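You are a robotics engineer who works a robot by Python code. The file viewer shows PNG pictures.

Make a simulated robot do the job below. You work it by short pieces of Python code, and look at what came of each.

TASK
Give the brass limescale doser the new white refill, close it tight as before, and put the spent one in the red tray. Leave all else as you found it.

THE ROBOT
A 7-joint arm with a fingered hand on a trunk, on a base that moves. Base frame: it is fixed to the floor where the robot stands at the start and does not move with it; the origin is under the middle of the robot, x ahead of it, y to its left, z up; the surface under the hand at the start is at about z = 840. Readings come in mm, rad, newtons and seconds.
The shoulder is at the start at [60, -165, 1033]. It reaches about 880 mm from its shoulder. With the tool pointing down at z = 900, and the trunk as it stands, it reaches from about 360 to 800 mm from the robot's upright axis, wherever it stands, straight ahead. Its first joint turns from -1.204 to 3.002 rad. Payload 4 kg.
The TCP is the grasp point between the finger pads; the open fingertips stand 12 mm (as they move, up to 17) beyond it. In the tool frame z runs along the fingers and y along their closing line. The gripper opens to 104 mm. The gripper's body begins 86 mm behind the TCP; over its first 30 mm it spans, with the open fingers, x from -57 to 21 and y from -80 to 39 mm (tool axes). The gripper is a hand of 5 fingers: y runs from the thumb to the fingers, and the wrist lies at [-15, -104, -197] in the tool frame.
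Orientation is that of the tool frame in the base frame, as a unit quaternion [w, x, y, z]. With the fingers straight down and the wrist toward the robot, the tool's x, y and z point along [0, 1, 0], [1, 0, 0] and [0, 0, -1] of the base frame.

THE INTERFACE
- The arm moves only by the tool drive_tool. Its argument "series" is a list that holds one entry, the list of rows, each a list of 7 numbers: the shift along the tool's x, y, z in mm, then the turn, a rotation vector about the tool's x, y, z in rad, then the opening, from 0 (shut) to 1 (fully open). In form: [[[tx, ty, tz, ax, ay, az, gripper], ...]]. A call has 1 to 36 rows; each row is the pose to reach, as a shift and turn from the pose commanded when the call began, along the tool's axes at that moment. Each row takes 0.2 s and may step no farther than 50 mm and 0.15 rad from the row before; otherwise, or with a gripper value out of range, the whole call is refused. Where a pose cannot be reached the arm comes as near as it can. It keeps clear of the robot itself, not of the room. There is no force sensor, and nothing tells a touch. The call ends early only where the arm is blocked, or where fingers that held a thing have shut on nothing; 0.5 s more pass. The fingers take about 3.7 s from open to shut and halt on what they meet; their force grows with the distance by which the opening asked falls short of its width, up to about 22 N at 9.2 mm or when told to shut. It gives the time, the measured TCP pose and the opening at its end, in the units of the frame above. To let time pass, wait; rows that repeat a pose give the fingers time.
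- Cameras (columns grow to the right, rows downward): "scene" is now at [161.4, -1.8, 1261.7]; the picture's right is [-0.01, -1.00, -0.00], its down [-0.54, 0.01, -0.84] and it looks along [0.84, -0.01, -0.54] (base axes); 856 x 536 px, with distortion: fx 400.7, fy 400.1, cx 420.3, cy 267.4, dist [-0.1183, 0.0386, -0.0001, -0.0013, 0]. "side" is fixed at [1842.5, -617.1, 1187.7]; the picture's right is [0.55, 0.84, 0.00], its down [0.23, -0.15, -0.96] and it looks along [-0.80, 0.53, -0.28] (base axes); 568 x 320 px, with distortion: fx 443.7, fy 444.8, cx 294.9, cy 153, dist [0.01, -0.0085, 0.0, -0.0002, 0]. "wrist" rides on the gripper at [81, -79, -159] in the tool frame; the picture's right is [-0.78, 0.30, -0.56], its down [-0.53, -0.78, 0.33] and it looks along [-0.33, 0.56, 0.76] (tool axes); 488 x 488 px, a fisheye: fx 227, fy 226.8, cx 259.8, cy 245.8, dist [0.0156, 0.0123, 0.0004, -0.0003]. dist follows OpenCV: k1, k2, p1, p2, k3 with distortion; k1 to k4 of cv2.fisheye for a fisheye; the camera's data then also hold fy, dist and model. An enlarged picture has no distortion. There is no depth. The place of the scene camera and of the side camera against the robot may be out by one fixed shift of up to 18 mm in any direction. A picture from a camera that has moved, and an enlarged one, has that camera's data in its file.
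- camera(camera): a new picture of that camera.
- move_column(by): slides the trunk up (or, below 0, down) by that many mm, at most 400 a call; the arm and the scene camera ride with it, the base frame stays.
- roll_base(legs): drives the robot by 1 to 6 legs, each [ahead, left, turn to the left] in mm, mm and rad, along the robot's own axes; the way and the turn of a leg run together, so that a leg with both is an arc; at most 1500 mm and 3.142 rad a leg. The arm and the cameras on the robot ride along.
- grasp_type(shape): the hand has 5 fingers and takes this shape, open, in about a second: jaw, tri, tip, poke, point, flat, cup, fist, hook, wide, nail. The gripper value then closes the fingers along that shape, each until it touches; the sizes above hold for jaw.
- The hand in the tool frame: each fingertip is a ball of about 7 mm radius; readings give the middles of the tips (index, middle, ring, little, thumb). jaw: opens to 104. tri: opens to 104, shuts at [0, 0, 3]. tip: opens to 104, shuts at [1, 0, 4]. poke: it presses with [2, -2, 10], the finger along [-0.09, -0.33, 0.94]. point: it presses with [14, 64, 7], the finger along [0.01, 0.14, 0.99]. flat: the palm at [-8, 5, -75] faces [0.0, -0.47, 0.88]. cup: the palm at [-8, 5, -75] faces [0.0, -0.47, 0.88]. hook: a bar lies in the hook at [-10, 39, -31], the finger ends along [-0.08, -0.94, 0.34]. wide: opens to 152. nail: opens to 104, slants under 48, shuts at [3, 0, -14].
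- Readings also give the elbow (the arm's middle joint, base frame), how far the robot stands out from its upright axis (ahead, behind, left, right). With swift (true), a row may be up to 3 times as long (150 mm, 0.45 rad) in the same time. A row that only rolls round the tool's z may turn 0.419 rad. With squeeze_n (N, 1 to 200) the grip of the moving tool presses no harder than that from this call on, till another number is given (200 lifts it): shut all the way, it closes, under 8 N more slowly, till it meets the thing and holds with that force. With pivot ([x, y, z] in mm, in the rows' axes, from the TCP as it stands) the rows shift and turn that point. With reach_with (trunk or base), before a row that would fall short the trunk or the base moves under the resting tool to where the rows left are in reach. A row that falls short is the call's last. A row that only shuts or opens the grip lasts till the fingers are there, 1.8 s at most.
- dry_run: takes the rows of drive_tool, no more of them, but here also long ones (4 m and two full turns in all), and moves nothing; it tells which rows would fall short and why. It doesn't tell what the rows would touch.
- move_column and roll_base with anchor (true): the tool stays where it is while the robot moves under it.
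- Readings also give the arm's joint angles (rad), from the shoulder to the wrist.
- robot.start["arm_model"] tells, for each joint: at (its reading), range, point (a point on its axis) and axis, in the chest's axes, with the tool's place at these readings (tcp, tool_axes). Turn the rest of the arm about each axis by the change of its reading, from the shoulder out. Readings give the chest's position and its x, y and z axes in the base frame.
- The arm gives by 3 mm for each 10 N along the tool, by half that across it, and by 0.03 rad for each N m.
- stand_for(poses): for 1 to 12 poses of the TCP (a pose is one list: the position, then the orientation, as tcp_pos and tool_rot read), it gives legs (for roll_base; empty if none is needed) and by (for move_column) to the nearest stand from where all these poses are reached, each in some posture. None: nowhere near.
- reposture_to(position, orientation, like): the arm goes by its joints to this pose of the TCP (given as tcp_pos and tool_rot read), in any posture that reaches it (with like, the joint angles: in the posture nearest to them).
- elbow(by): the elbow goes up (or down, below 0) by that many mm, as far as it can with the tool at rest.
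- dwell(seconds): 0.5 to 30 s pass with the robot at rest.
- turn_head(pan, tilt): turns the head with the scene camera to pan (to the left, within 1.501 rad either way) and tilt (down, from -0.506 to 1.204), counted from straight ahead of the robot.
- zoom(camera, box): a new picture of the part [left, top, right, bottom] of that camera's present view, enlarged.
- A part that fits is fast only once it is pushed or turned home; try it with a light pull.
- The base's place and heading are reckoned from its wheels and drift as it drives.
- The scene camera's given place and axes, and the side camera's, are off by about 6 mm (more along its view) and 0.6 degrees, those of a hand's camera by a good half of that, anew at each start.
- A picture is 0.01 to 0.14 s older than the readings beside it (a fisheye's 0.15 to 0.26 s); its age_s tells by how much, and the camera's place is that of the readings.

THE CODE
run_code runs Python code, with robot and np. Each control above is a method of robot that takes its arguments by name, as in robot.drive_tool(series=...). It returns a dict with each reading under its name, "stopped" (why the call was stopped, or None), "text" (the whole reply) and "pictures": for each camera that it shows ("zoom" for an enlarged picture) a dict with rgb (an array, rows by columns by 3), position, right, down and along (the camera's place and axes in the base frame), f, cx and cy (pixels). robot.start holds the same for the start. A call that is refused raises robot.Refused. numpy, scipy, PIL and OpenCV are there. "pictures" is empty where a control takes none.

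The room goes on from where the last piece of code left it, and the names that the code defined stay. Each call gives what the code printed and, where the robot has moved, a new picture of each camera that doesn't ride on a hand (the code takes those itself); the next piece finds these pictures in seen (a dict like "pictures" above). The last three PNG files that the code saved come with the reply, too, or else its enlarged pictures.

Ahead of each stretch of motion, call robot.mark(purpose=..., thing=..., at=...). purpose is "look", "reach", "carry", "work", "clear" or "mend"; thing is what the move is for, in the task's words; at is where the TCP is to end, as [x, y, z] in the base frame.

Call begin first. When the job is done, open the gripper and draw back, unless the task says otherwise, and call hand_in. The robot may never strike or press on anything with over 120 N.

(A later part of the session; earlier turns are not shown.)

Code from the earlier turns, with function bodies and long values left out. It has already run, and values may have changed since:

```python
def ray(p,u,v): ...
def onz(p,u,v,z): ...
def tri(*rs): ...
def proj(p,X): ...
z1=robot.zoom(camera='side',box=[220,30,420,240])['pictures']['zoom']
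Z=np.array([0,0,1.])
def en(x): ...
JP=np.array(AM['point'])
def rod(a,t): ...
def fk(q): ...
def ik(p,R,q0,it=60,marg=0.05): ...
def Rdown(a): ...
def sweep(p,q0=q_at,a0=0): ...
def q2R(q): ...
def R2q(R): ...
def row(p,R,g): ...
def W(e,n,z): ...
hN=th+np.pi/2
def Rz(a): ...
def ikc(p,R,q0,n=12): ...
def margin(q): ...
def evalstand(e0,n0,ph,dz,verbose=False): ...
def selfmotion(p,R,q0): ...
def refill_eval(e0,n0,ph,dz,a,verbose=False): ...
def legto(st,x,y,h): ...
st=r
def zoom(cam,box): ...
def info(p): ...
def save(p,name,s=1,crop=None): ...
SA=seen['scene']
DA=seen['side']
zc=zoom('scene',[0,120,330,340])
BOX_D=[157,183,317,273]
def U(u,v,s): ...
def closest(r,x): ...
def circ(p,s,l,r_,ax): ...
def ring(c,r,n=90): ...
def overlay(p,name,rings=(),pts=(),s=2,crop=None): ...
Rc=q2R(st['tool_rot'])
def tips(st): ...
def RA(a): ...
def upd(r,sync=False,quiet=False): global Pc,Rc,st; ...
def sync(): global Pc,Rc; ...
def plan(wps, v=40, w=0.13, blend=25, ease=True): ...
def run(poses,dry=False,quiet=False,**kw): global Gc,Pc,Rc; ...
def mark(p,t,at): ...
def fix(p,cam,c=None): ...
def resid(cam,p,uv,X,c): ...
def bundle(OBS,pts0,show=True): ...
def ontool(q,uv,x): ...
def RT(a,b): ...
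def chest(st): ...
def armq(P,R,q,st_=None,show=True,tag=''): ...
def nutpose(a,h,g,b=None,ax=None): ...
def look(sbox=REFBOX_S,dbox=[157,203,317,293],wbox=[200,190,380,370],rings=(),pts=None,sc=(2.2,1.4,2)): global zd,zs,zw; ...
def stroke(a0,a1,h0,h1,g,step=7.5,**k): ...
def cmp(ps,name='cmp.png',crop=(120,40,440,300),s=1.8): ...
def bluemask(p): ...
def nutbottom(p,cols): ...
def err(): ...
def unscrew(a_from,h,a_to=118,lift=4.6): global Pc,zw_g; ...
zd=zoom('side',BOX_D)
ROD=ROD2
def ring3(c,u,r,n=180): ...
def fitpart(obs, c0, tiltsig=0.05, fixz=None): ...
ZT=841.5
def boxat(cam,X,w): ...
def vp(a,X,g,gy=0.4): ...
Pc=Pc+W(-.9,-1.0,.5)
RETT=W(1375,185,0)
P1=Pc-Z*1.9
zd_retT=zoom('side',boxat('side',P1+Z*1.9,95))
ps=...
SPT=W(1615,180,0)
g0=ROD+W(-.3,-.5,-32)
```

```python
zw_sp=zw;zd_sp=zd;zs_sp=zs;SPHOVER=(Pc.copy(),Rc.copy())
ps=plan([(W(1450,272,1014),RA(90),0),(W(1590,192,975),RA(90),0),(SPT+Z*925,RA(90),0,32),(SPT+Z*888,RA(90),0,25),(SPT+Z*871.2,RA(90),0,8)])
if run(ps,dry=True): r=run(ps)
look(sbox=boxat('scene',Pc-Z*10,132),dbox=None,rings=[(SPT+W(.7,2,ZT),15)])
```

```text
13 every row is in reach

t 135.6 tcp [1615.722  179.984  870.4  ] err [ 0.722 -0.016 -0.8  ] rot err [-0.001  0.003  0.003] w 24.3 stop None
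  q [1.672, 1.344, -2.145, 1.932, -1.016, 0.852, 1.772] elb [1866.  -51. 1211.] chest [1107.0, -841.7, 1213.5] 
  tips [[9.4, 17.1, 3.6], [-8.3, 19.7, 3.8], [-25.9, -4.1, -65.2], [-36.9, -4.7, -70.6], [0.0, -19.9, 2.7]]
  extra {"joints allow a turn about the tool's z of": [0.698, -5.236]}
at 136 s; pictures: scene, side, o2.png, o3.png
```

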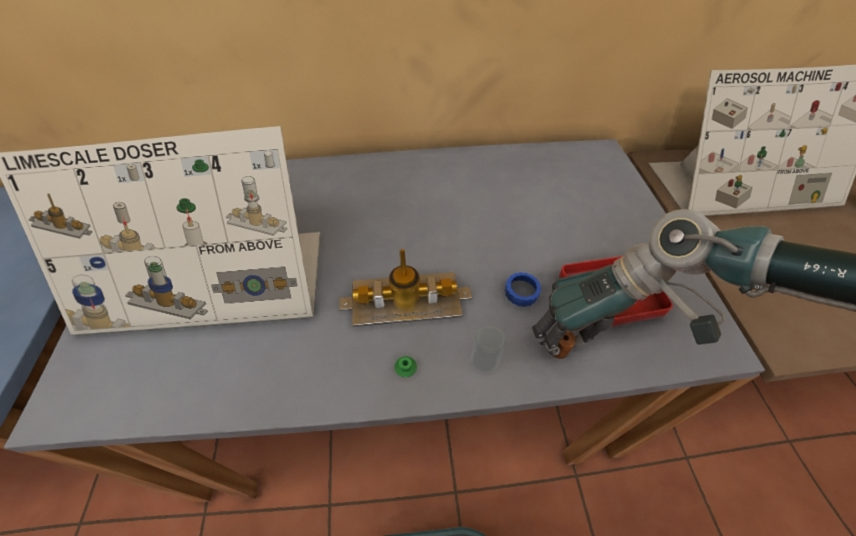

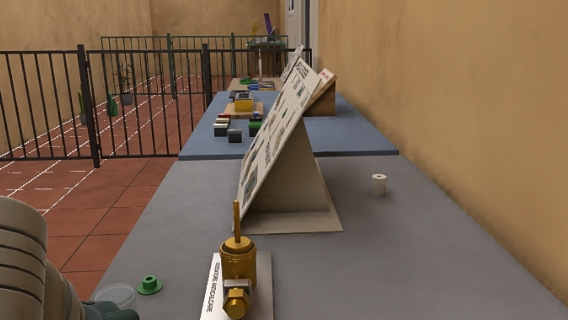

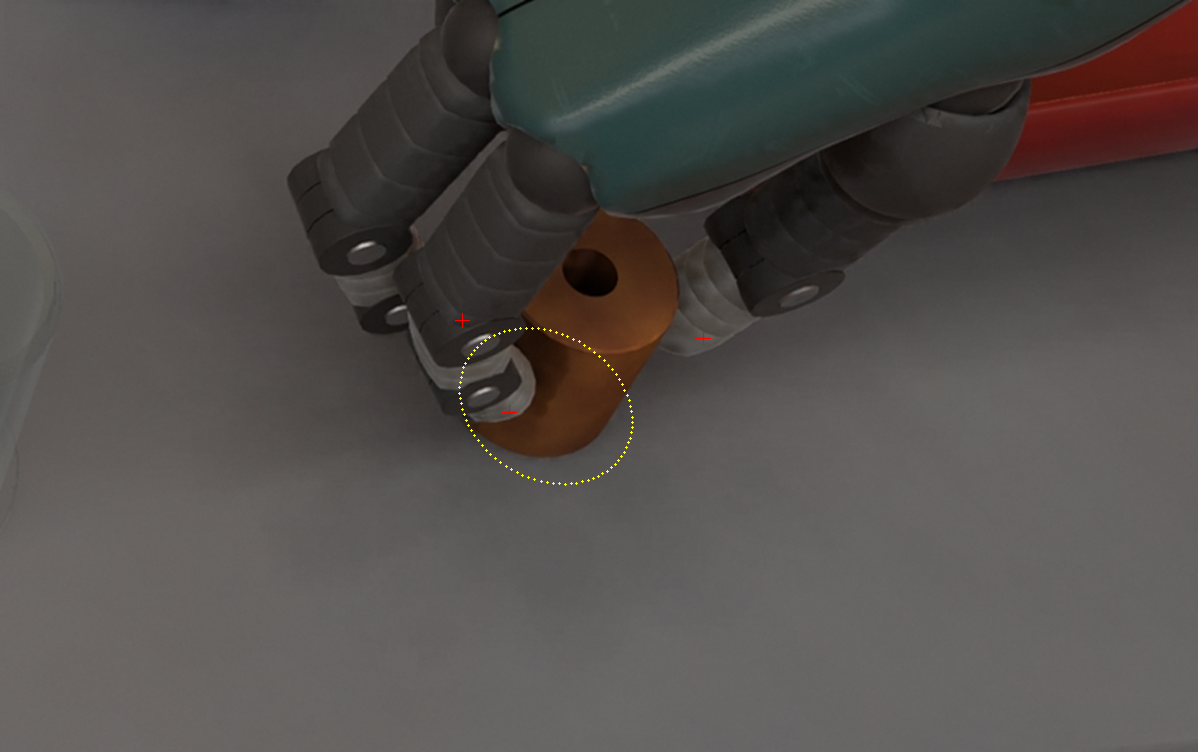

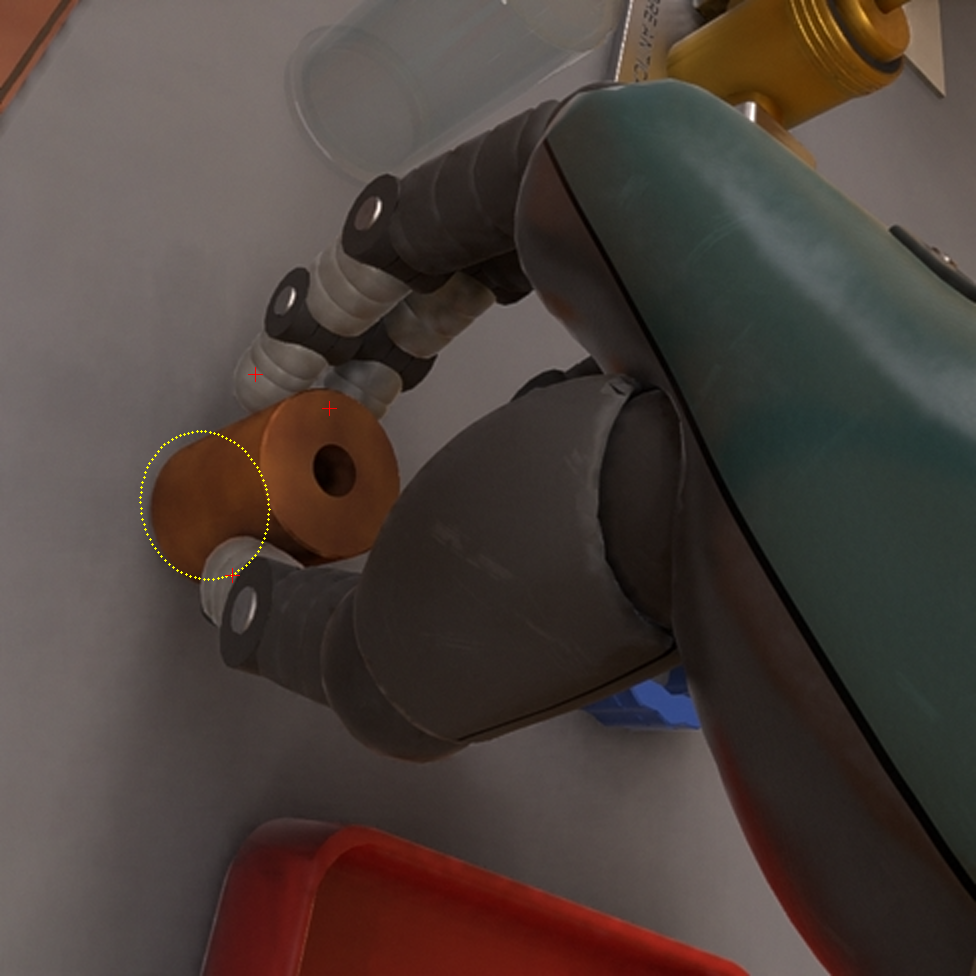

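```python
SPPOSE=(Pc.copy(),Rc.copy())
refRod=zoom('side',BOX_D)
zr=zoom('side',[332,158,427,212]);save(zr,'o1.png',2.2)
zc2=zoom('scene',[220,100,352,182]);save(zc2,'o2.png',1)
x,e=tri(ray(fix(z1,'side'),279,69),ray(fix(zc,'scene'),*U(1089,52,1.5)));print('TR',en(x),e)
x,e=tri(ray(fix(z1,'side'),252,42),ray(fix(zc,'scene'),*U(-3,116,1.5)));print('TL',en(x),e)
print('BR',en(onz(fix(zc,'scene'),*U(1203,704,1.5),843)),'BL',en(onz(fix(zc,'scene'),*U(305,779,1.5),843)))
print('back edge',en(onz(fix(SA,'scene'),617,140,841)),en(onz(fix(SA,'scene'),300,158,841)),en(onz(fix(DA,'side'),399,155,841)),en(onz(fix(DA,'side'),567,305,841)))
print('front edge',en(onz(fix(SA,'scene'),763,370,841)),en(onz(fix(SA,'scene'),400,419,841)))
print('legs',[en(onz(fix(SA,'scene'),*p,0)) for p in [(255,495),(208,499),(570,462),(612,457)]])
print('robot',en(list(st['robot x, y, heading'][:2])+[0]))
```

```text
TR [1235.962  428.619 1110.016] [1.42, 1.42]
TL [ 825.725  433.043 1106.012] [2.48, 2.48]
BR [1230.187  289.148  843.   ] BL [809.077 292.926 843.   ]
back edge [1934.484  713.647  841.   ] [1168.501  720.44   841.   ] [798.935 702.674 841.   ] [1455.92  729.55  841.  ]
front edge [1931.15   111.075  841.   ] [1358.811  109.496  841.   ]
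legs [array([849.994, 154.121,   0.   ]), array([696.275, 151.611,   0.   ]), array([1881.501,  151.032,    0.   ]), array([2028.924,  146.301,    0.   ])]
robot [1374.761 -200.89     0.   ]
at 136 s; pictures: o1.png, o2.png
```

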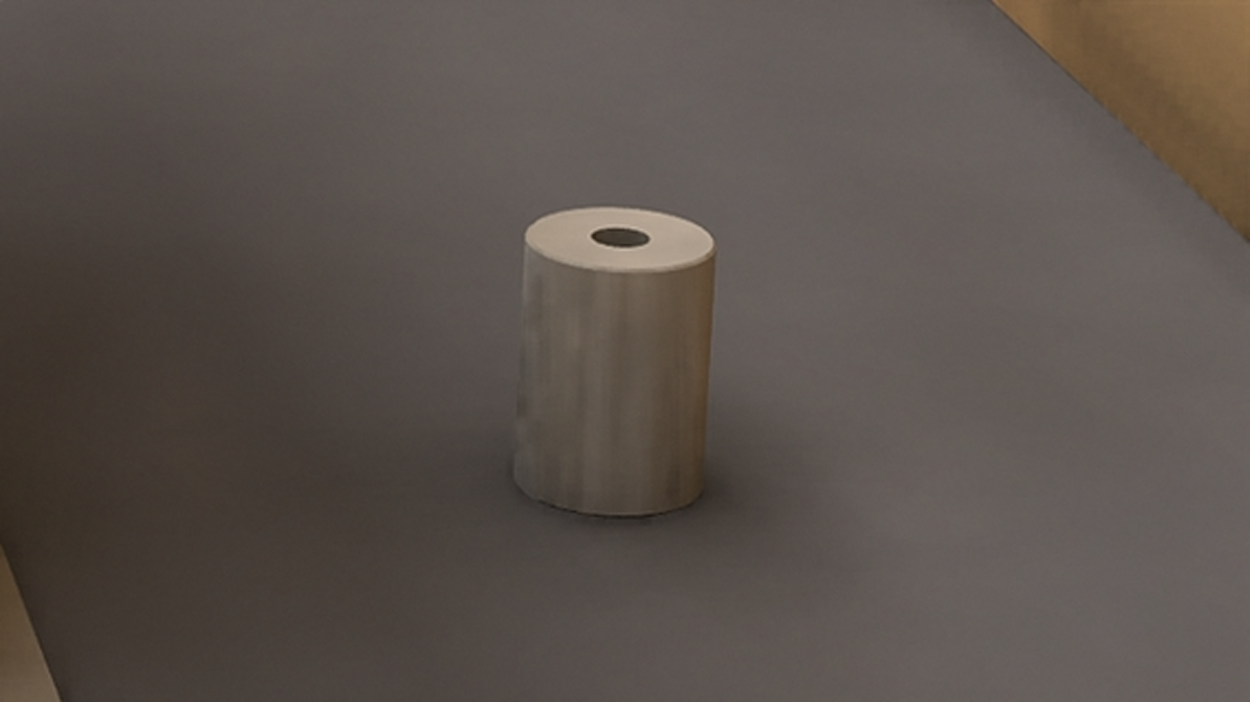

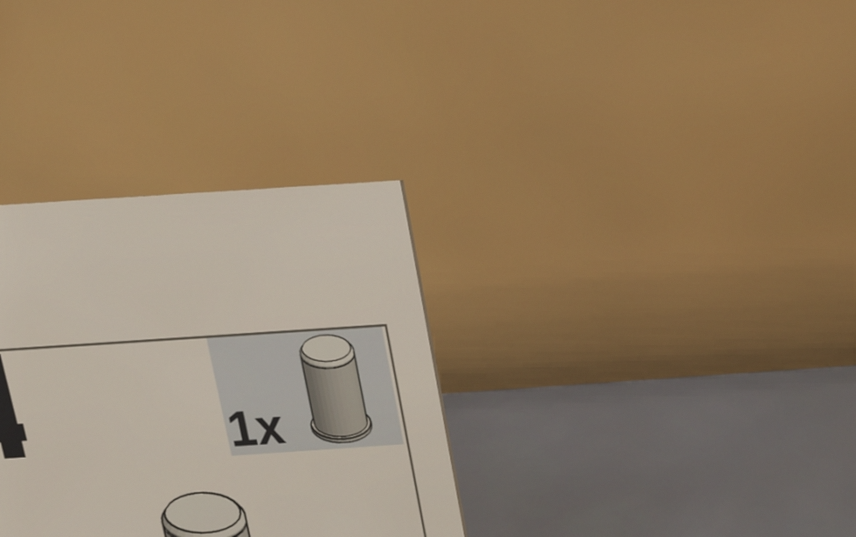

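```python
q_=fix(zr,'side');NEW=onz(q_,*U(620,238,2.2),882.5);print(en(NEW),circ(q_,2.2,(525,236),(716,243),NEW),circ(q_,2.2,(514,478),(704,486),NEW))
cardpts=np.array([W(e,292+143*s,843+267*s) for e in np.linspace(815,1238,30) for s in np.linspace(0,1,15)])
qnow=np.array(st['joint angles'])
def reval(e0,n0,ph,dz,a,P=None,verbose=False):
    C=W(e0,n0,1032+dz);RB=Rz(hN+np.radians(ph))
    P=RB.T@((NEW-Z*11 if P is None else P)-C);R=RB.T@RA(a)
    d=np.linalg.norm(P+R@np.array([-15,-104,-197])-JP[1])
    if d>650: return None
    res=[]
    for q in selfmotion(P,R,np.array([1.6,.3,-2.1,1.0,-.6,1.0,2.0])):
        x,Rx,PP,A=fk(q); PW=PP@RB.T+C
        seg=np.vstack([np.linspace(PW[1],PW[3],8),np.linspace(PW[3],PW[5],12),PW[6]])
        cl=np.min(np.linalg.norm(seg[:,None]-cardpts[None],axis=2))
        res.append((round(PW[3][2]-C[2]),round(cl),round(margin(q),2)))
        if verbose: print(q,res[-1],en(PW[3]).round(),en(PW[5]).round())
    if not res: return None
    res2=[r for r in res if r[1]>0.6*max(x[1] for x in res)]
    return round(d),min(res2,key=lambda r:abs(r[0]-0))
for ph in (30,45,60):
  for dz in (180,):
    for n0 in (-70,-35):
      print(ph,dz,n0,[(e0,reval(e0,n0,ph,dz,100)) for e0 in (1250,1300,1350,1400,1450)])
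```

```text
[1071.948  578.442  882.5  ] (np.float64(-0.2), np.float64(29.9), 0.04) (np.float64(-41.7), np.float64(30.1), 0.09)
30 180 -70 [(1250, (599, (-2, 84, 0.37))), (1300, (616, (-2, 82, 0.27))), (1350, (638, (-13, 72, 0.17))), (1400, None), (1450, None)]
30 180 -35 [(1250, (567, (0, 106, 0.44))), (1300, (585, (6, 107, 0.35))), (1350, (608, (-5, 103, 0.37))), (1400, (633, (-7, 90, 0.16))), (1450, None)]
45 180 -70 [(1250, (564, (2, 97, 0.4))), (1300, (580, (-3, 100, 0.43))), (1350, (599, (1, 100, 0.33))), (1400, (622, (-4, 92, 0.24))), (1450, (648, (-26, 75, 0.14)))]
45 180 -35 [(1250, (532, (0, 115, 0.46))), (1300, (549, (-3, 119, 0.49))), (1350, (569, (4, 120, 0.39))), (1400, (593, (-5, 118, 0.43))), (1450, (620, (-1, 109, 0.23)))]
60 180 -70 [(1250, (541, (-1, 98, 0.34))), (1300, (553, (-2, 105, 0.41))), (1350, (570, (5, 109, 0.34))), (1400, (590, (-2, 109, 0.39))), (1450, (614, (-4, 103, 0.31)))]
60 180 -35 [(1250, (508, (-1, 115, 0.26))), (1300, (521, (-4, 122, 0.46))), (1350, (539, (3, 126, 0.39))), (1400, (560, (-1, 128, 0.44))), (1450, (585, (2, 125, 0.37)))]
at 136 s; pictures: none, as the robot has not moved
```

```python
STA=st['robot x, y, heading']
mark('clear','spent refill',Pc+Z*40)
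r=run([(Pc,Rc,.40),(Pc+Z*10,Rc,.42),(Pc+Z*36,Rc,.44)],quiet=True)
mark('reach','new white refill',NEW-Z*11)
ps=plan([(W(1595,215,980),RA(90),.48),(W(1490,420,1010),RA(95),.52)])
if run(ps,dry=True):
    r=run(ps)
    SA2=robot.camera(camera='scene')['pictures']['scene'];SA2z=zoom('scene',[330,235,610,410]);stA=st
    B0=W(1340,-42,0)
    leg=legto(st,B0[0],B0[1],hN+np.radians(45));print(leg)
    r=robot.roll_base(legs=[leg],anchor=True);upd(r);print(en(list(st['robot x, y, heading'][:2])+[0]),st['robot x, y, heading'])
```

```text
9 every row is in reach

t 139.7 tcp [1490.025  422.216 1009.   ] err [ 0.025  2.216 -1.   ] rot err [-0.003  0.004  0.003] w 52.1 stop None
  q [1.724, 0.586, -1.895, 1.08, -0.702, 1.236, 1.77] elb [1712.  149. 1250.] chest [1107.3, -839.8, 1211.5] 
  tips [[8.9, 34.2, 3.6], [-7.9, 33.3, 3.7], [-25.2, -7.2, -55.5], [-36.0, -8.2, -62.2], [0.3, -34.3, 3.1]]
  extra {"joints allow a turn about the tool's z of": [0.873, -0.873]}
[164.40676181576276, -29.066928574229262, 0.7900490071139892]
t 146.4 tcp [1499.601  421.236 1008.9  ] err [ 9.601  1.236 -1.1  ] rot err [-0.002  0.005 -0.018] w 52.5 stop None
  q [1.995, 2.295, -1.724, 2.073, -1.169, 1.531, 2.107] elb [1738.  169. 1120.] chest [1155.3, -681.1, 1211.9] 
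  tips [[8.9, 34.2, 3.6], [-7.9, 33.3, 3.7], [-25.2, -7.2, -55.5], [-36.0, -8.2, -62.2], [0.3, -34.3, 3.1]]
[1340.964  -34.515    0.   ] [1156.1, -680.3, 1.828]
at 146 s; pictures: scene, side, 194_zoom.png
```

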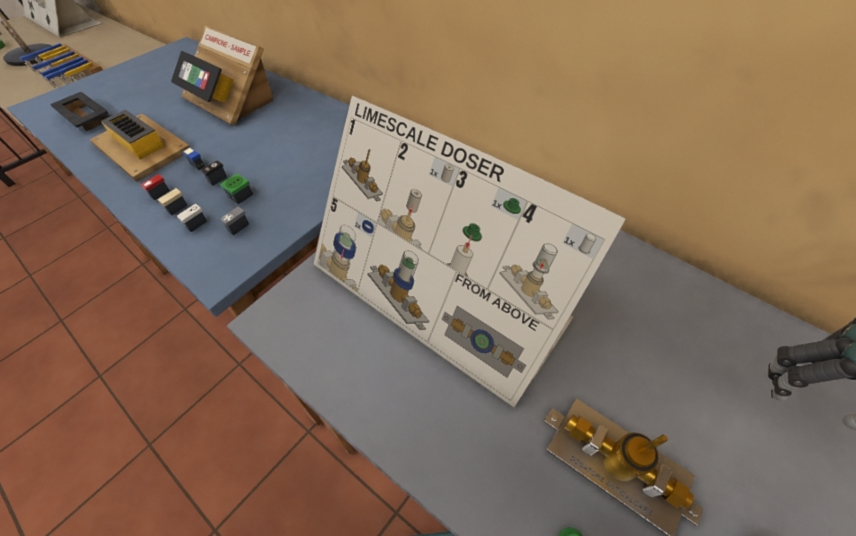

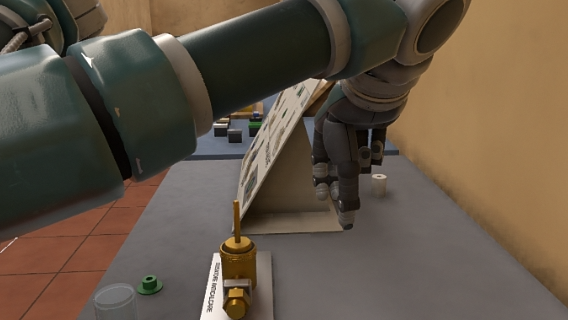

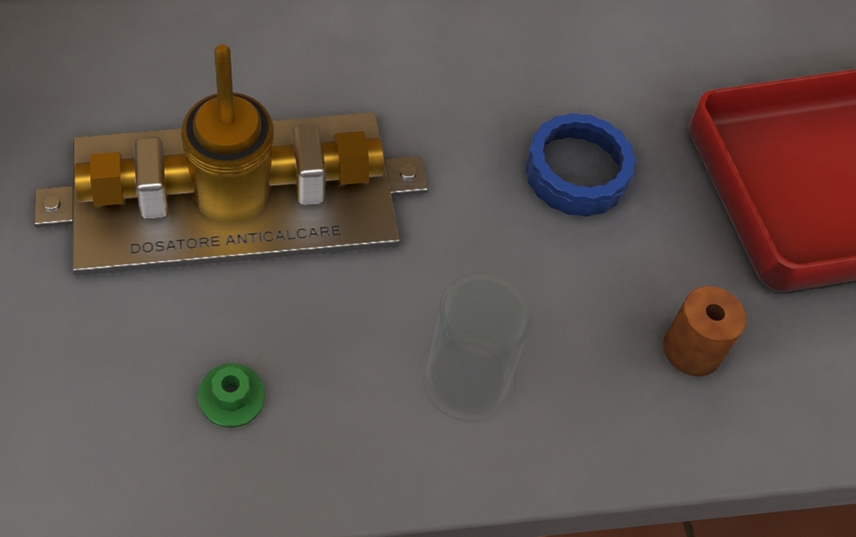

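```python
sync()
qs=fix(seen['scene'],'scene');print(en(onz(qs,665,437,ROD[2])),en(onz(qs,625,218,1110)),en(onz(qs,353,96,1110)))
ps=plan([(W(1380,545,985),RA(100),.54),(W(1240,578,955),RA(100),.56)])
ok=run(ps+[vp(100,NEW+Z*30,.56),vp(100,NEW-Z*14,.56)],dry=True)
reval(1341,-34.5,43.8,180,100,P=W(1240,578,955),verbose=True);print()
reval(1341,-34.5,43.8,180,100,verbose=True)
if ok:
    r=run(ps)
    w2=robot.camera(camera='wrist')['pictures']['wrist'];overlay(fix(w2,'wrist'),'w.png',pts=[NEW,W(1236,430,1110)],s=2)
```

```text
[1386.553  307.83   970.112] [1234.06   429.166 1110.   ] [ 831.875  432.3   1110.   ]
12 every row is in reach

[ 2.04   1.279 -2.351  1.55  -0.826  0.856  2.047] (38, 184, 0.21) [1578.  420. 1250.] [1340.  611. 1152.]
[ 1.932  1.305 -2.205  1.55  -0.889  0.887  2.082] (27, 184, 0.36) [1582.  419. 1239.] [1340.  611. 1152.]
[ 1.817  1.323 -2.057  1.55  -0.942  0.916  2.111] (16, 184, 0.51) [1585.  418. 1228.] [1340.  611. 1152.]
[ 1.698  1.335 -1.908  1.55  -0.987  0.943  2.134] (6, 184, 0.66) [1587.  418. 1218.] [1340.  611. 1152.]
[ 1.577  1.343 -1.759  1.55  -1.029  0.969  2.154] (-3, 184, 0.81) [1589.  417. 1209.] [1340.  611. 1152.]
[ 1.454  1.346 -1.609  1.55  -1.067  0.994  2.172] (-11, 184, 0.83) [1590.  416. 1201.] [1340.  611. 1152.]
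[ 1.331  1.345 -1.459  1.55  -1.104  1.02   2.188] (-20, 184, 0.81) [1591.  415. 1192.] [1340.  611. 1152.]
[ 1.208  1.34  -1.309  1.55  -1.14   1.047  2.203] (-29, 184, 0.8) [1591.  414. 1183.] [1340.  611. 1152.]
[ 1.086  1.33  -1.158  1.55  -1.178  1.076  2.217] (-39, 184, 0.78) [1591.  413. 1173.] [1340.  611. 1152.]
[ 0.968  1.314 -1.008  1.55  -1.219  1.109  2.232] (-49, 184, 0.77) [1591.  411. 1163.] [1340.  611. 1152.]
[ 0.854  1.292 -0.857  1.55  -1.263  1.147  2.246] (-61, 184, 0.76) [1590.  410. 1151.] [1340.  611. 1152.]
[ 0.746  1.26  -0.707  1.55  -1.314  1.191  2.26 ] (-75, 184, 0.74) [1588.  408. 1137.] [1340.  611. 1152.]
[ 0.65   1.217 -0.558  1.55  -1.373  1.246  2.274] (-91, 184, 0.73) [1584.  405. 1121.] [1340.  611. 1152.]
[ 0.57   1.161 -0.415  1.55  -1.441  1.313  2.285] (-110, 184, 0.69) [1578.  402. 1102.] [1340.  611. 1152.]
[ 0.511  1.09  -0.28   1.55  -1.52   1.392  2.293] (-131, 184, 0.62) [1569.  398. 1081.] [1340.  611. 1152.]
[ 0.474  1.007 -0.157  1.55  -1.607  1.482  2.293] (-154, 184, 0.53) [1555.  393. 1058.] [1340.  611. 1152.]
[ 0.458  0.916 -0.044  1.55  -1.701  1.579  2.285] (-177, 184, 0.43) [1538.  387. 1035.] [1340.  611. 1152.]
[ 0.459  0.82   0.058  1.55  -1.799  1.678  2.267] (-198, 184, 0.33) [1516.  381. 1014.] [1340.  611. 1152.]
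[ 0.474  0.724  0.153  1.55  -1.903  1.777  2.238] (-215, 182, 0.23) [1492.  375.  997.] [1340.  611. 1152.]
[ 0.498  0.63   0.242  1.55  -2.012  1.872  2.199] (-229, 173, 0.14) [1465.  369.  983.] [1340.  611. 1152.]
[ 2.138  1.246 -2.493  1.55  -0.75   0.822  2.002] (52, 184, 0.07) [1573.  421. 1264.] [1340.  611. 1152.]

[ 1.631  0.798 -2.172  1.2   -0.643  0.646  2.032] (4, 120, 0.39) [1414.  462. 1216.] [1172.  611. 1069.]
[ 1.686  0.768 -2.285  1.2   -0.512  0.618  1.959] (17, 120, 0.28) [1406.  461. 1229.] [1172.  611. 1069.]
[ 1.733  0.735 -2.39   1.2   -0.376  0.596  1.879] (28, 119, 0.18) [1397.  460. 1240.] [1172.  611. 1069.]
[ 1.773  0.7   -2.488  1.2   -0.235  0.581  1.793] (39, 119, 0.08) [1387.  458. 1251.] [1172.  611. 1069.]
[ 1.57   0.824 -2.052  1.2   -0.768  0.68   2.097] (-9, 120, 0.51) [1422.  462. 1203.] [1172.  611. 1069.]
[ 1.501  0.844 -1.925  1.2   -0.886  0.719  2.153] (-23, 120, 0.64) [1428.  461. 1189.] [1172.  611. 1069.]
[ 1.427  0.858 -1.791  1.2   -0.996  0.763  2.2  ] (-38, 120, 0.77) [1434.  459. 1174.] [1172.  611. 1069.]
[ 1.349  0.866 -1.653  1.2   -1.1    0.81   2.238] (-53, 120, 0.76) [1438.  457. 1159.] [1172.  611. 1069.]
[ 1.268  0.867 -1.511  1.2   -1.198  0.861  2.269] (-68, 119, 0.73) [1441.  454. 1144.] [1172.  611. 1069.]
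[ 1.186  0.86  -1.367  1.2   -1.293  0.915  2.292] (-84, 119, 0.71) [1443.  450. 1128.] [1172.  611. 1069.]
[ 1.105  0.844 -1.222  1.2   -1.385  0.972  2.309] (-101, 118, 0.69) [1443.  446. 1111.] [1172.  611. 1069.]
[ 1.027  0.821 -1.076  1.2   -1.476  1.033  2.319] (-118, 117, 0.68) [1442.  440. 1094.] [1172.  611. 1069.]
[ 0.954  0.788 -0.931  1.2   -1.567  1.096  2.323] (-135, 117, 0.68) [1439.  433. 1077.] [1172.  611. 1069.]
[ 0.887  0.747 -0.788  1.2   -1.66   1.164  2.319] (-152, 115, 0.68) [1433.  426. 1060.] [1172.  611. 1069.]
[ 0.829  0.697 -0.647  1.2   -1.756  1.234  2.309] (-169, 114, 0.69) [1426.  417. 1043.] [1172.  611. 1069.]
[ 0.78   0.638 -0.51   1.2   -1.854  1.306  2.291] (-185, 110, 0.7) [1415.  407. 1027.] [1172.  611. 1069.]
[ 0.742  0.572 -0.378  1.2   -1.956  1.379  2.265] (-200, 105, 0.63) [1403.  396. 1012.] [1172.  611. 1069.]
[ 0.715  0.501 -0.249  1.2   -2.063  1.45   2.231] (-214, 99, 0.56) [1387.  385.  998.] [1172.  611. 1069.]
[ 0.699  0.426 -0.126  1.2   -2.172  1.52   2.189] (-224, 89, 0.49) [1370.  373.  988.] [1172.  611. 1069.]
[ 0.694  0.349 -0.006  1.2   -2.286  1.584  2.139] (-232, 78, 0.42) [1351.  361.  980.] [1172.  611. 1069.]
[ 0.698  0.272  0.11   1.2   -2.403  1.643  2.082] (-237, 63, 0.36) [1331.  349.  975.] [1172.  611. 1069.]
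[ 0.711  0.197  0.224  1.2   -2.523  1.694  2.018] (-239, 47, 0.31) [1310.  338.  973.] [1172.  611. 1069.]
[ 0.732  0.124  0.337  1.2   -2.645  1.736  1.949] (-237, 30, 0.22) [1289.  328.  975.] [1172.  611. 1069.]
[ 0.761  0.055  0.448  1.2   -2.77   1.769  1.876] (-233, 13, 0.09) [1268.  319.  979.] [1172.  611. 1069.]
t 148.9 tcp [1238.756  577.463  953.4  ] err [-1.244 -0.537 -1.6  ] rot err [ 0.001 -0.003  0.001] w 57.3 stop None
  q [1.861, 1.323, -2.094, 1.566, -0.946, 0.915, 2.121] elb [1584.  413. 1231.] chest [1154.7, -677.8, 1210.6] 
  tips [[9.1, 36.2, 3.0], [-7.4, 36.2, 3.4], [-25.2, -7.2, -55.5], [-36.0, -8.2, -62.2], [-0.7, -36.3, 3.1]]
  extra {"joints allow a turn about the tool's z of": [0.524, -5.585]}
at 149 s; pictures: scene, side, w.png
```

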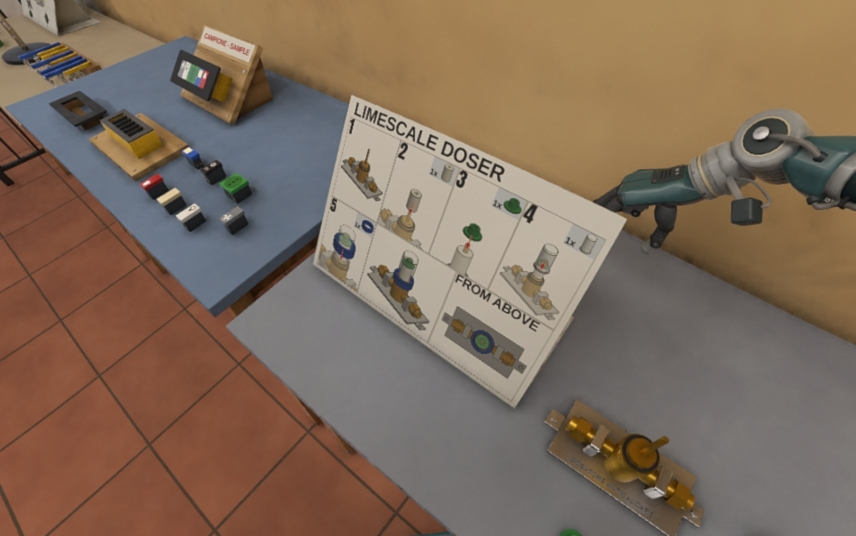

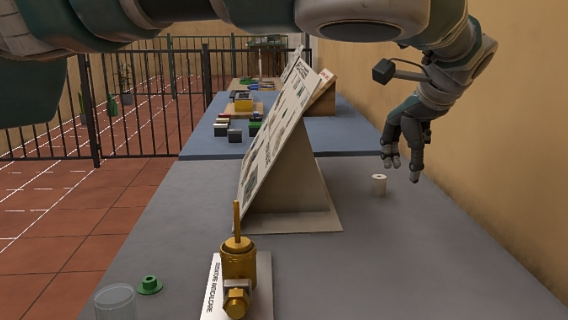

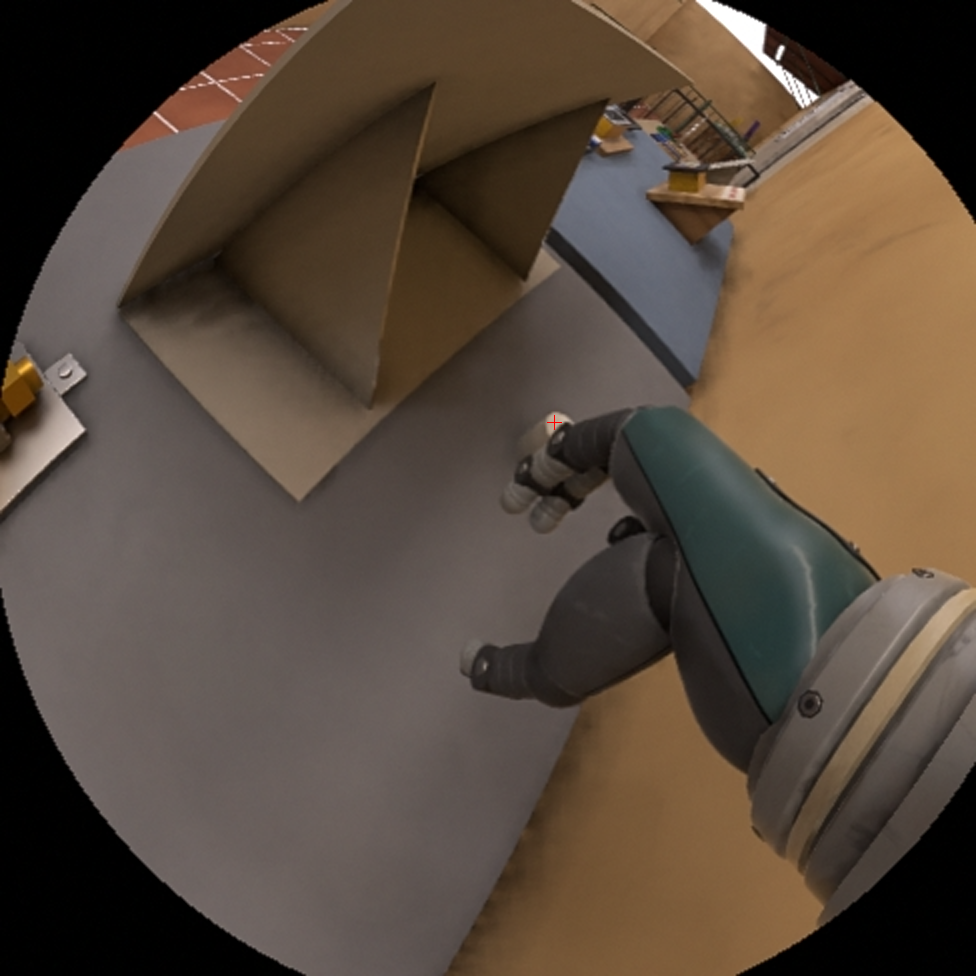

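```python
ps=plan([vp(100,NEW+W(40,0,28),.56),vp(100,NEW+Z*18,.56)+(25,)],v=35)
if run(ps,dry=True): r=run(ps)
look(sbox=None,dbox=[322,140,437,205],rings=[(NEW,15),(NEW-Z*42,15)])
```

```text
7 every row is in reach

t 150.9 tcp [1071.047  580.314  903.8  ] err [-1.347  2.097 -0.4  ] rot err [-0.002 -0.004  0.001] w 57.3 stop None
  q [1.662, 0.85, -2.075, 1.26, -0.803, 0.716, 2.164] elb [1428.  461. 1219.] chest [1153.6, -677.3, 1210.4] 
  tips [[9.1, 36.2, 3.0], [-7.4, 36.2, 3.4], [-25.2, -7.2, -55.5], [-36.0, -8.2, -62.2], [-0.7, -36.3, 3.1]]
  extra {"joints allow a turn about the tool's z of": [0.349, -1.047]}
at 151 s; pictures: scene, side, o1.png, o3.png
```

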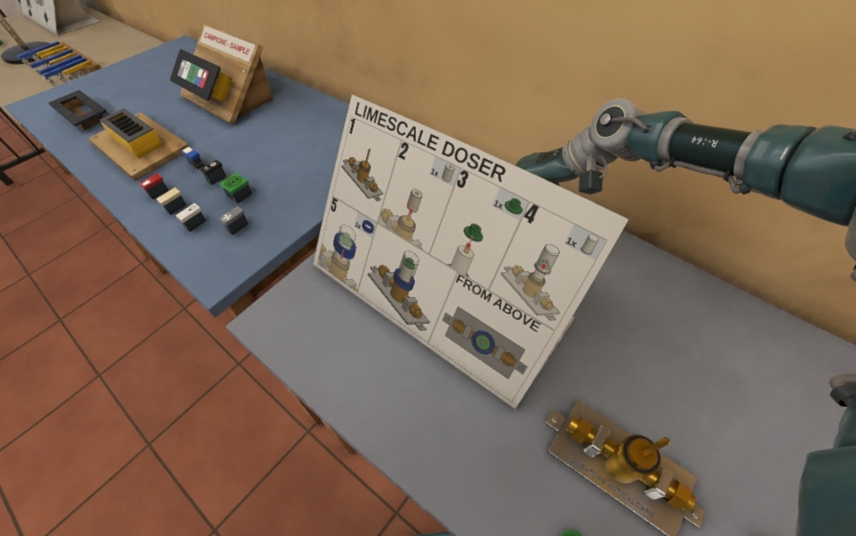

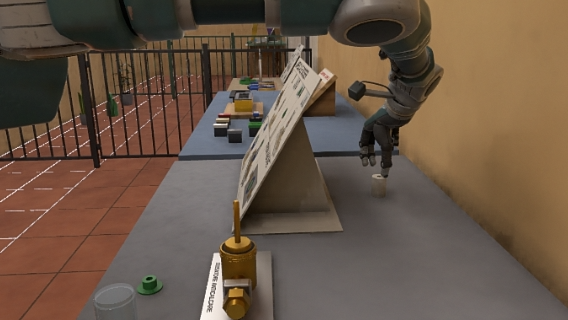

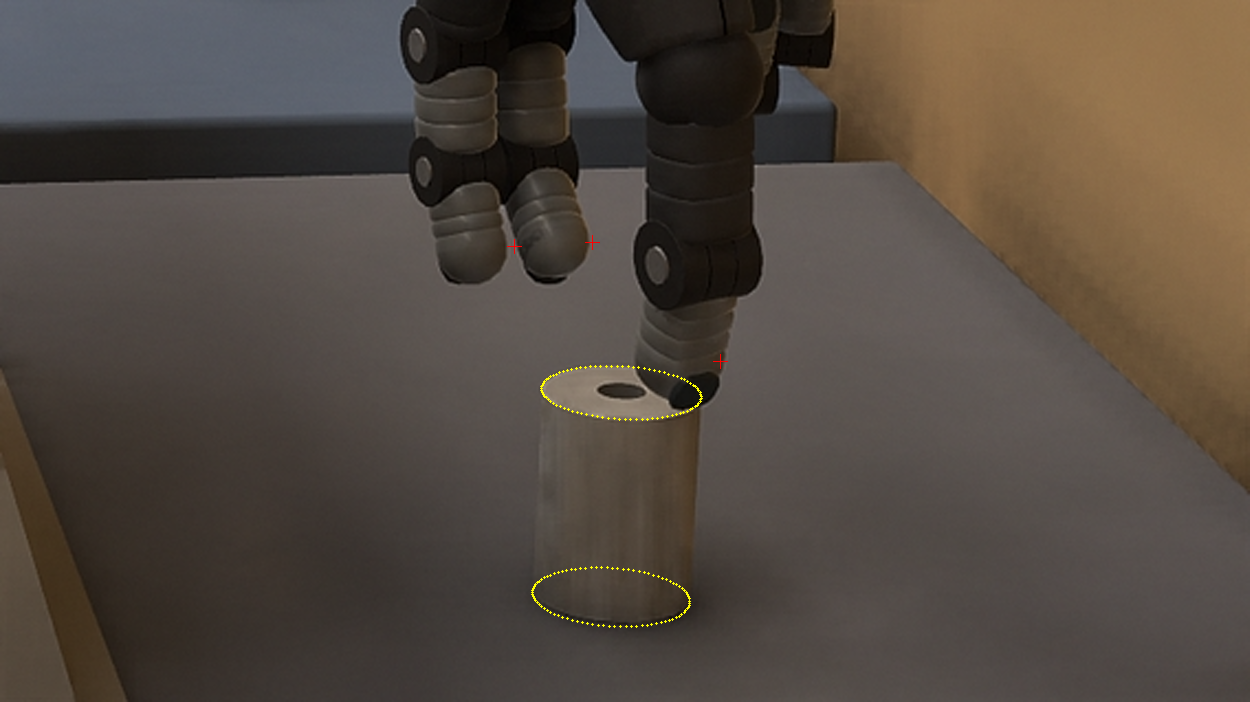

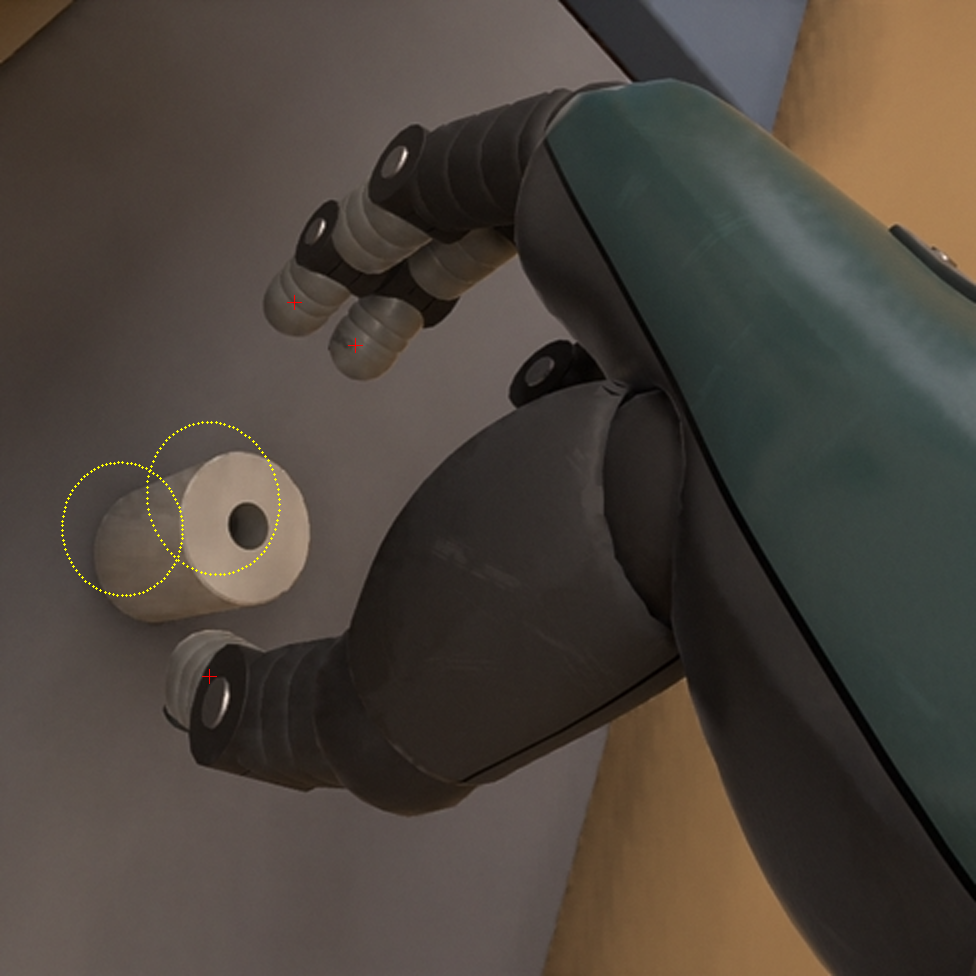

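```python
Rt=q2R(st['tool_rot'])
WC=dict(zw);WC['position']=np.array([81,-79,-159.]);WC['right'],WC['down'],WC['along']=[Rt.T@np.array(zw[k]) for k in ('right','down','along')]
WC=fix(WC,'wrist')
inhand=onz(WC,*U(333,472,2),30.9-42);now=onz(WC,*U(248,526,2),903.8-882.3)
print(inhand,now,en(Rt@(now-inhand)))
d=Rt@(now-inhand);d[2]=0
G0=Pc+d;G0[2]=871.0
ps=[(Pc+d*.6-Z*4,Rc,.54),(Pc+d-Z*14,Rc,.5),(Pc+d-Z*26,Rc,.45),(G0,Rc,.42)]
r=run(ps)
look(sbox=None,dbox=[322,150,437,215],rings=[(NEW,15),(NEW-Z*42,15)])
```

```text
[ -4.032   0.419 -11.1  ] [-7.959 -2.691 21.5  ] [  2.496   4.353 -32.599]
t 152.1 tcp [1073.817  582.535  872.   ] err [-1.073 -0.034  1.   ] rot err [ 0.001 -0.003  0.001] w 43.7 stop None
  q [1.578, 0.834, -2.049, 1.21, -0.778, 0.688, 2.096] elb [1421.  459. 1202.] chest [1153.5, -677.2, 1210.4] 
  tips [[8.1, 29.1, 4.8], [-9.1, 28.6, 3.8], [-25.1, -7.1, -55.8], [-35.9, -8.0, -62.2], [0.0, -27.2, 2.6]]
  extra {"joints allow a turn about the tool's z of": [0.524, -0.873]}
at 152 s; pictures: scene, side, o1.png, o3.png
```

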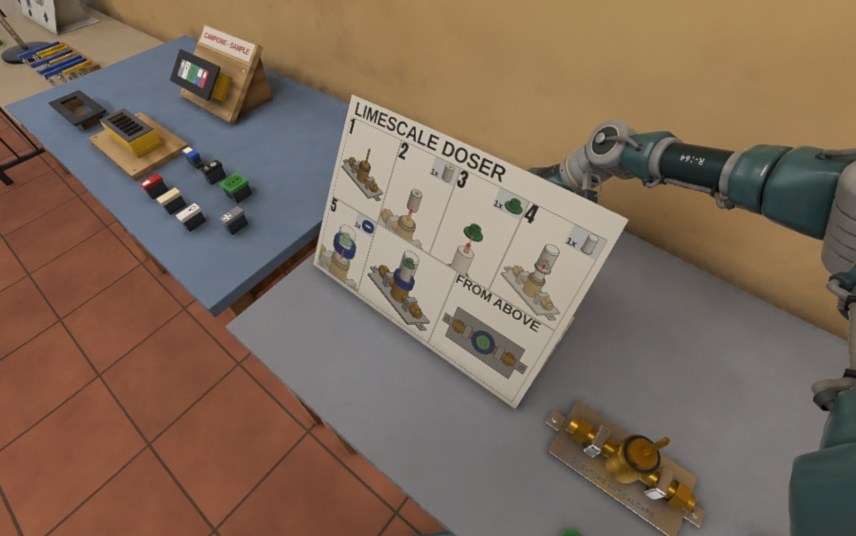

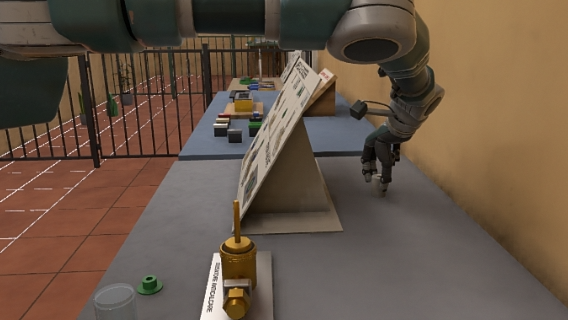

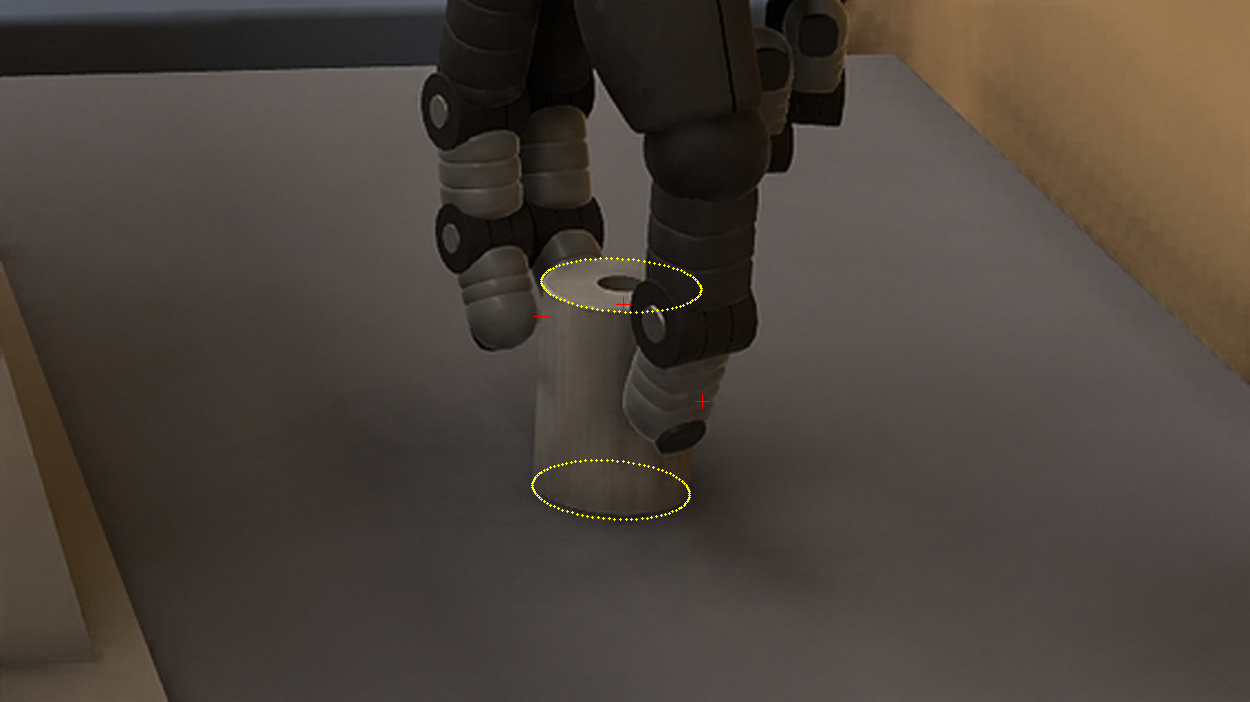

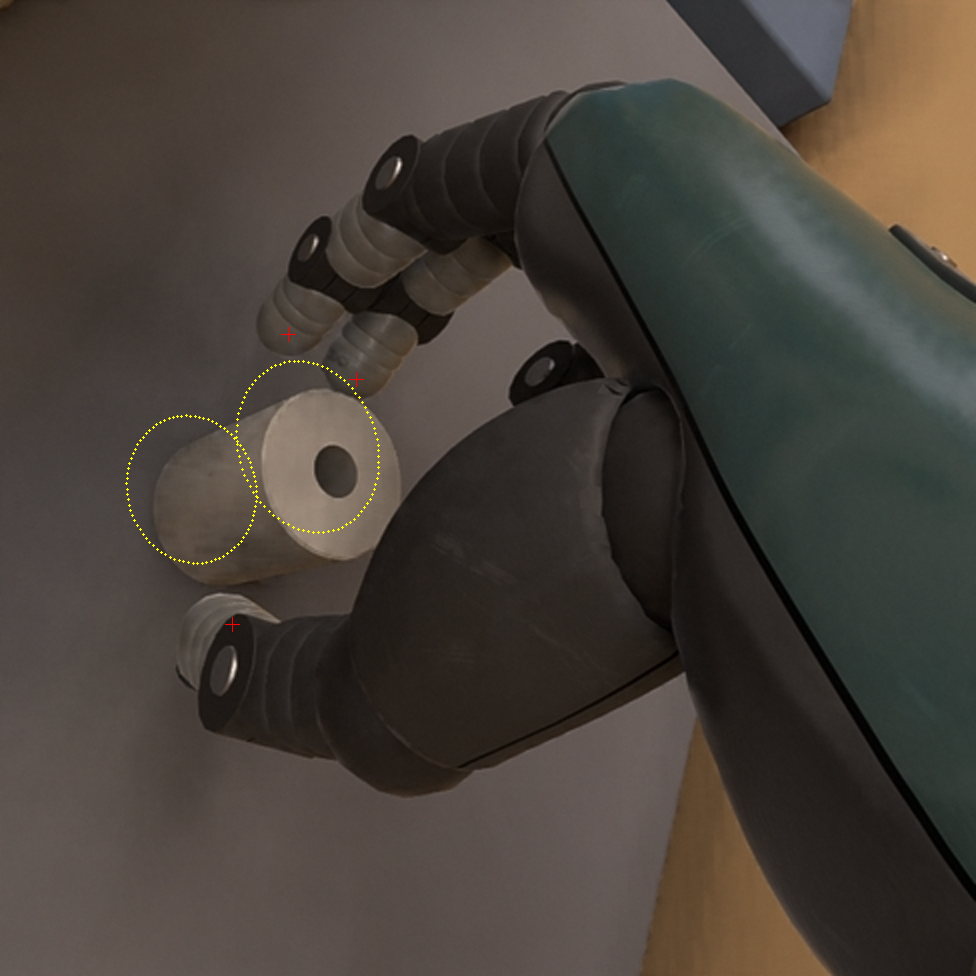

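```python
G1=Pc+Rc@np.array([-1.8,0,0])
mark('carry','new white refill',ROD+Z*42)
r=run([(G1,Rc,.35),(G1,Rc,0),(G1+Z*5,Rc,0),(G1+Z*16,Rc,0),(G1+W(12,0,32),Rc,0)],squeeze_n=14)
look(sbox=None,dbox=[322,140,437,205])
if 17<r['width']<30 and not r['stopped']:
    ps=plan([(W(1240,583,955),RA(100),0),(W(1380,548,995),RA(100),0),(W(1465,420,1025),RA(92),0)])
    if run(ps,dry=True): r=run(ps)
```

```text
t 155.1 tcp [1086.019  585.068  904.1  ] err [-0.559  0.727  1.1  ] rot err [ 0.001 -0.003  0.001] w 22.0 stop None
  q [1.658, 0.887, -2.065, 1.269, -0.806, 0.731, 2.142] elb [1443.  459. 1220.] chest [1153.6, -677.2, 1210.4] 
  tips [[8.9, 16.9, 4.4], [-9.7, 17.4, 3.8], [-25.2, -4.0, -66.4], [-36.8, -5.6, -71.1], [-0.1, -19.0, 3.6]]
  extra {"joints allow a turn about the tool's z of": [0.349, -1.047]}
13 every row is in reach

t 158.9 tcp [1465.149  420.89  1025.3  ] err [0.149 0.89  0.3  ] rot err [ 0.003 -0.002 -0.001] w 22.7 stop None
  q [1.981, 2.236, -1.702, 2.15, -1.176, 1.463, 2.258] elb [1738.  183. 1132.] chest [1156.2, -680.8, 1211.9] 
  tips [[8.1, 16.5, 3.1], [-8.7, 19.2, 3.3], [-25.2, -4.0, -66.4], [-36.8, -5.6, -71.1], [-0.1, -19.0, 3.6]]
  extra {"joints allow a turn about the tool's z of": [0.698, -3.491]}
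at 159 s; pictures: scene, side, o1.png, o3.png
```

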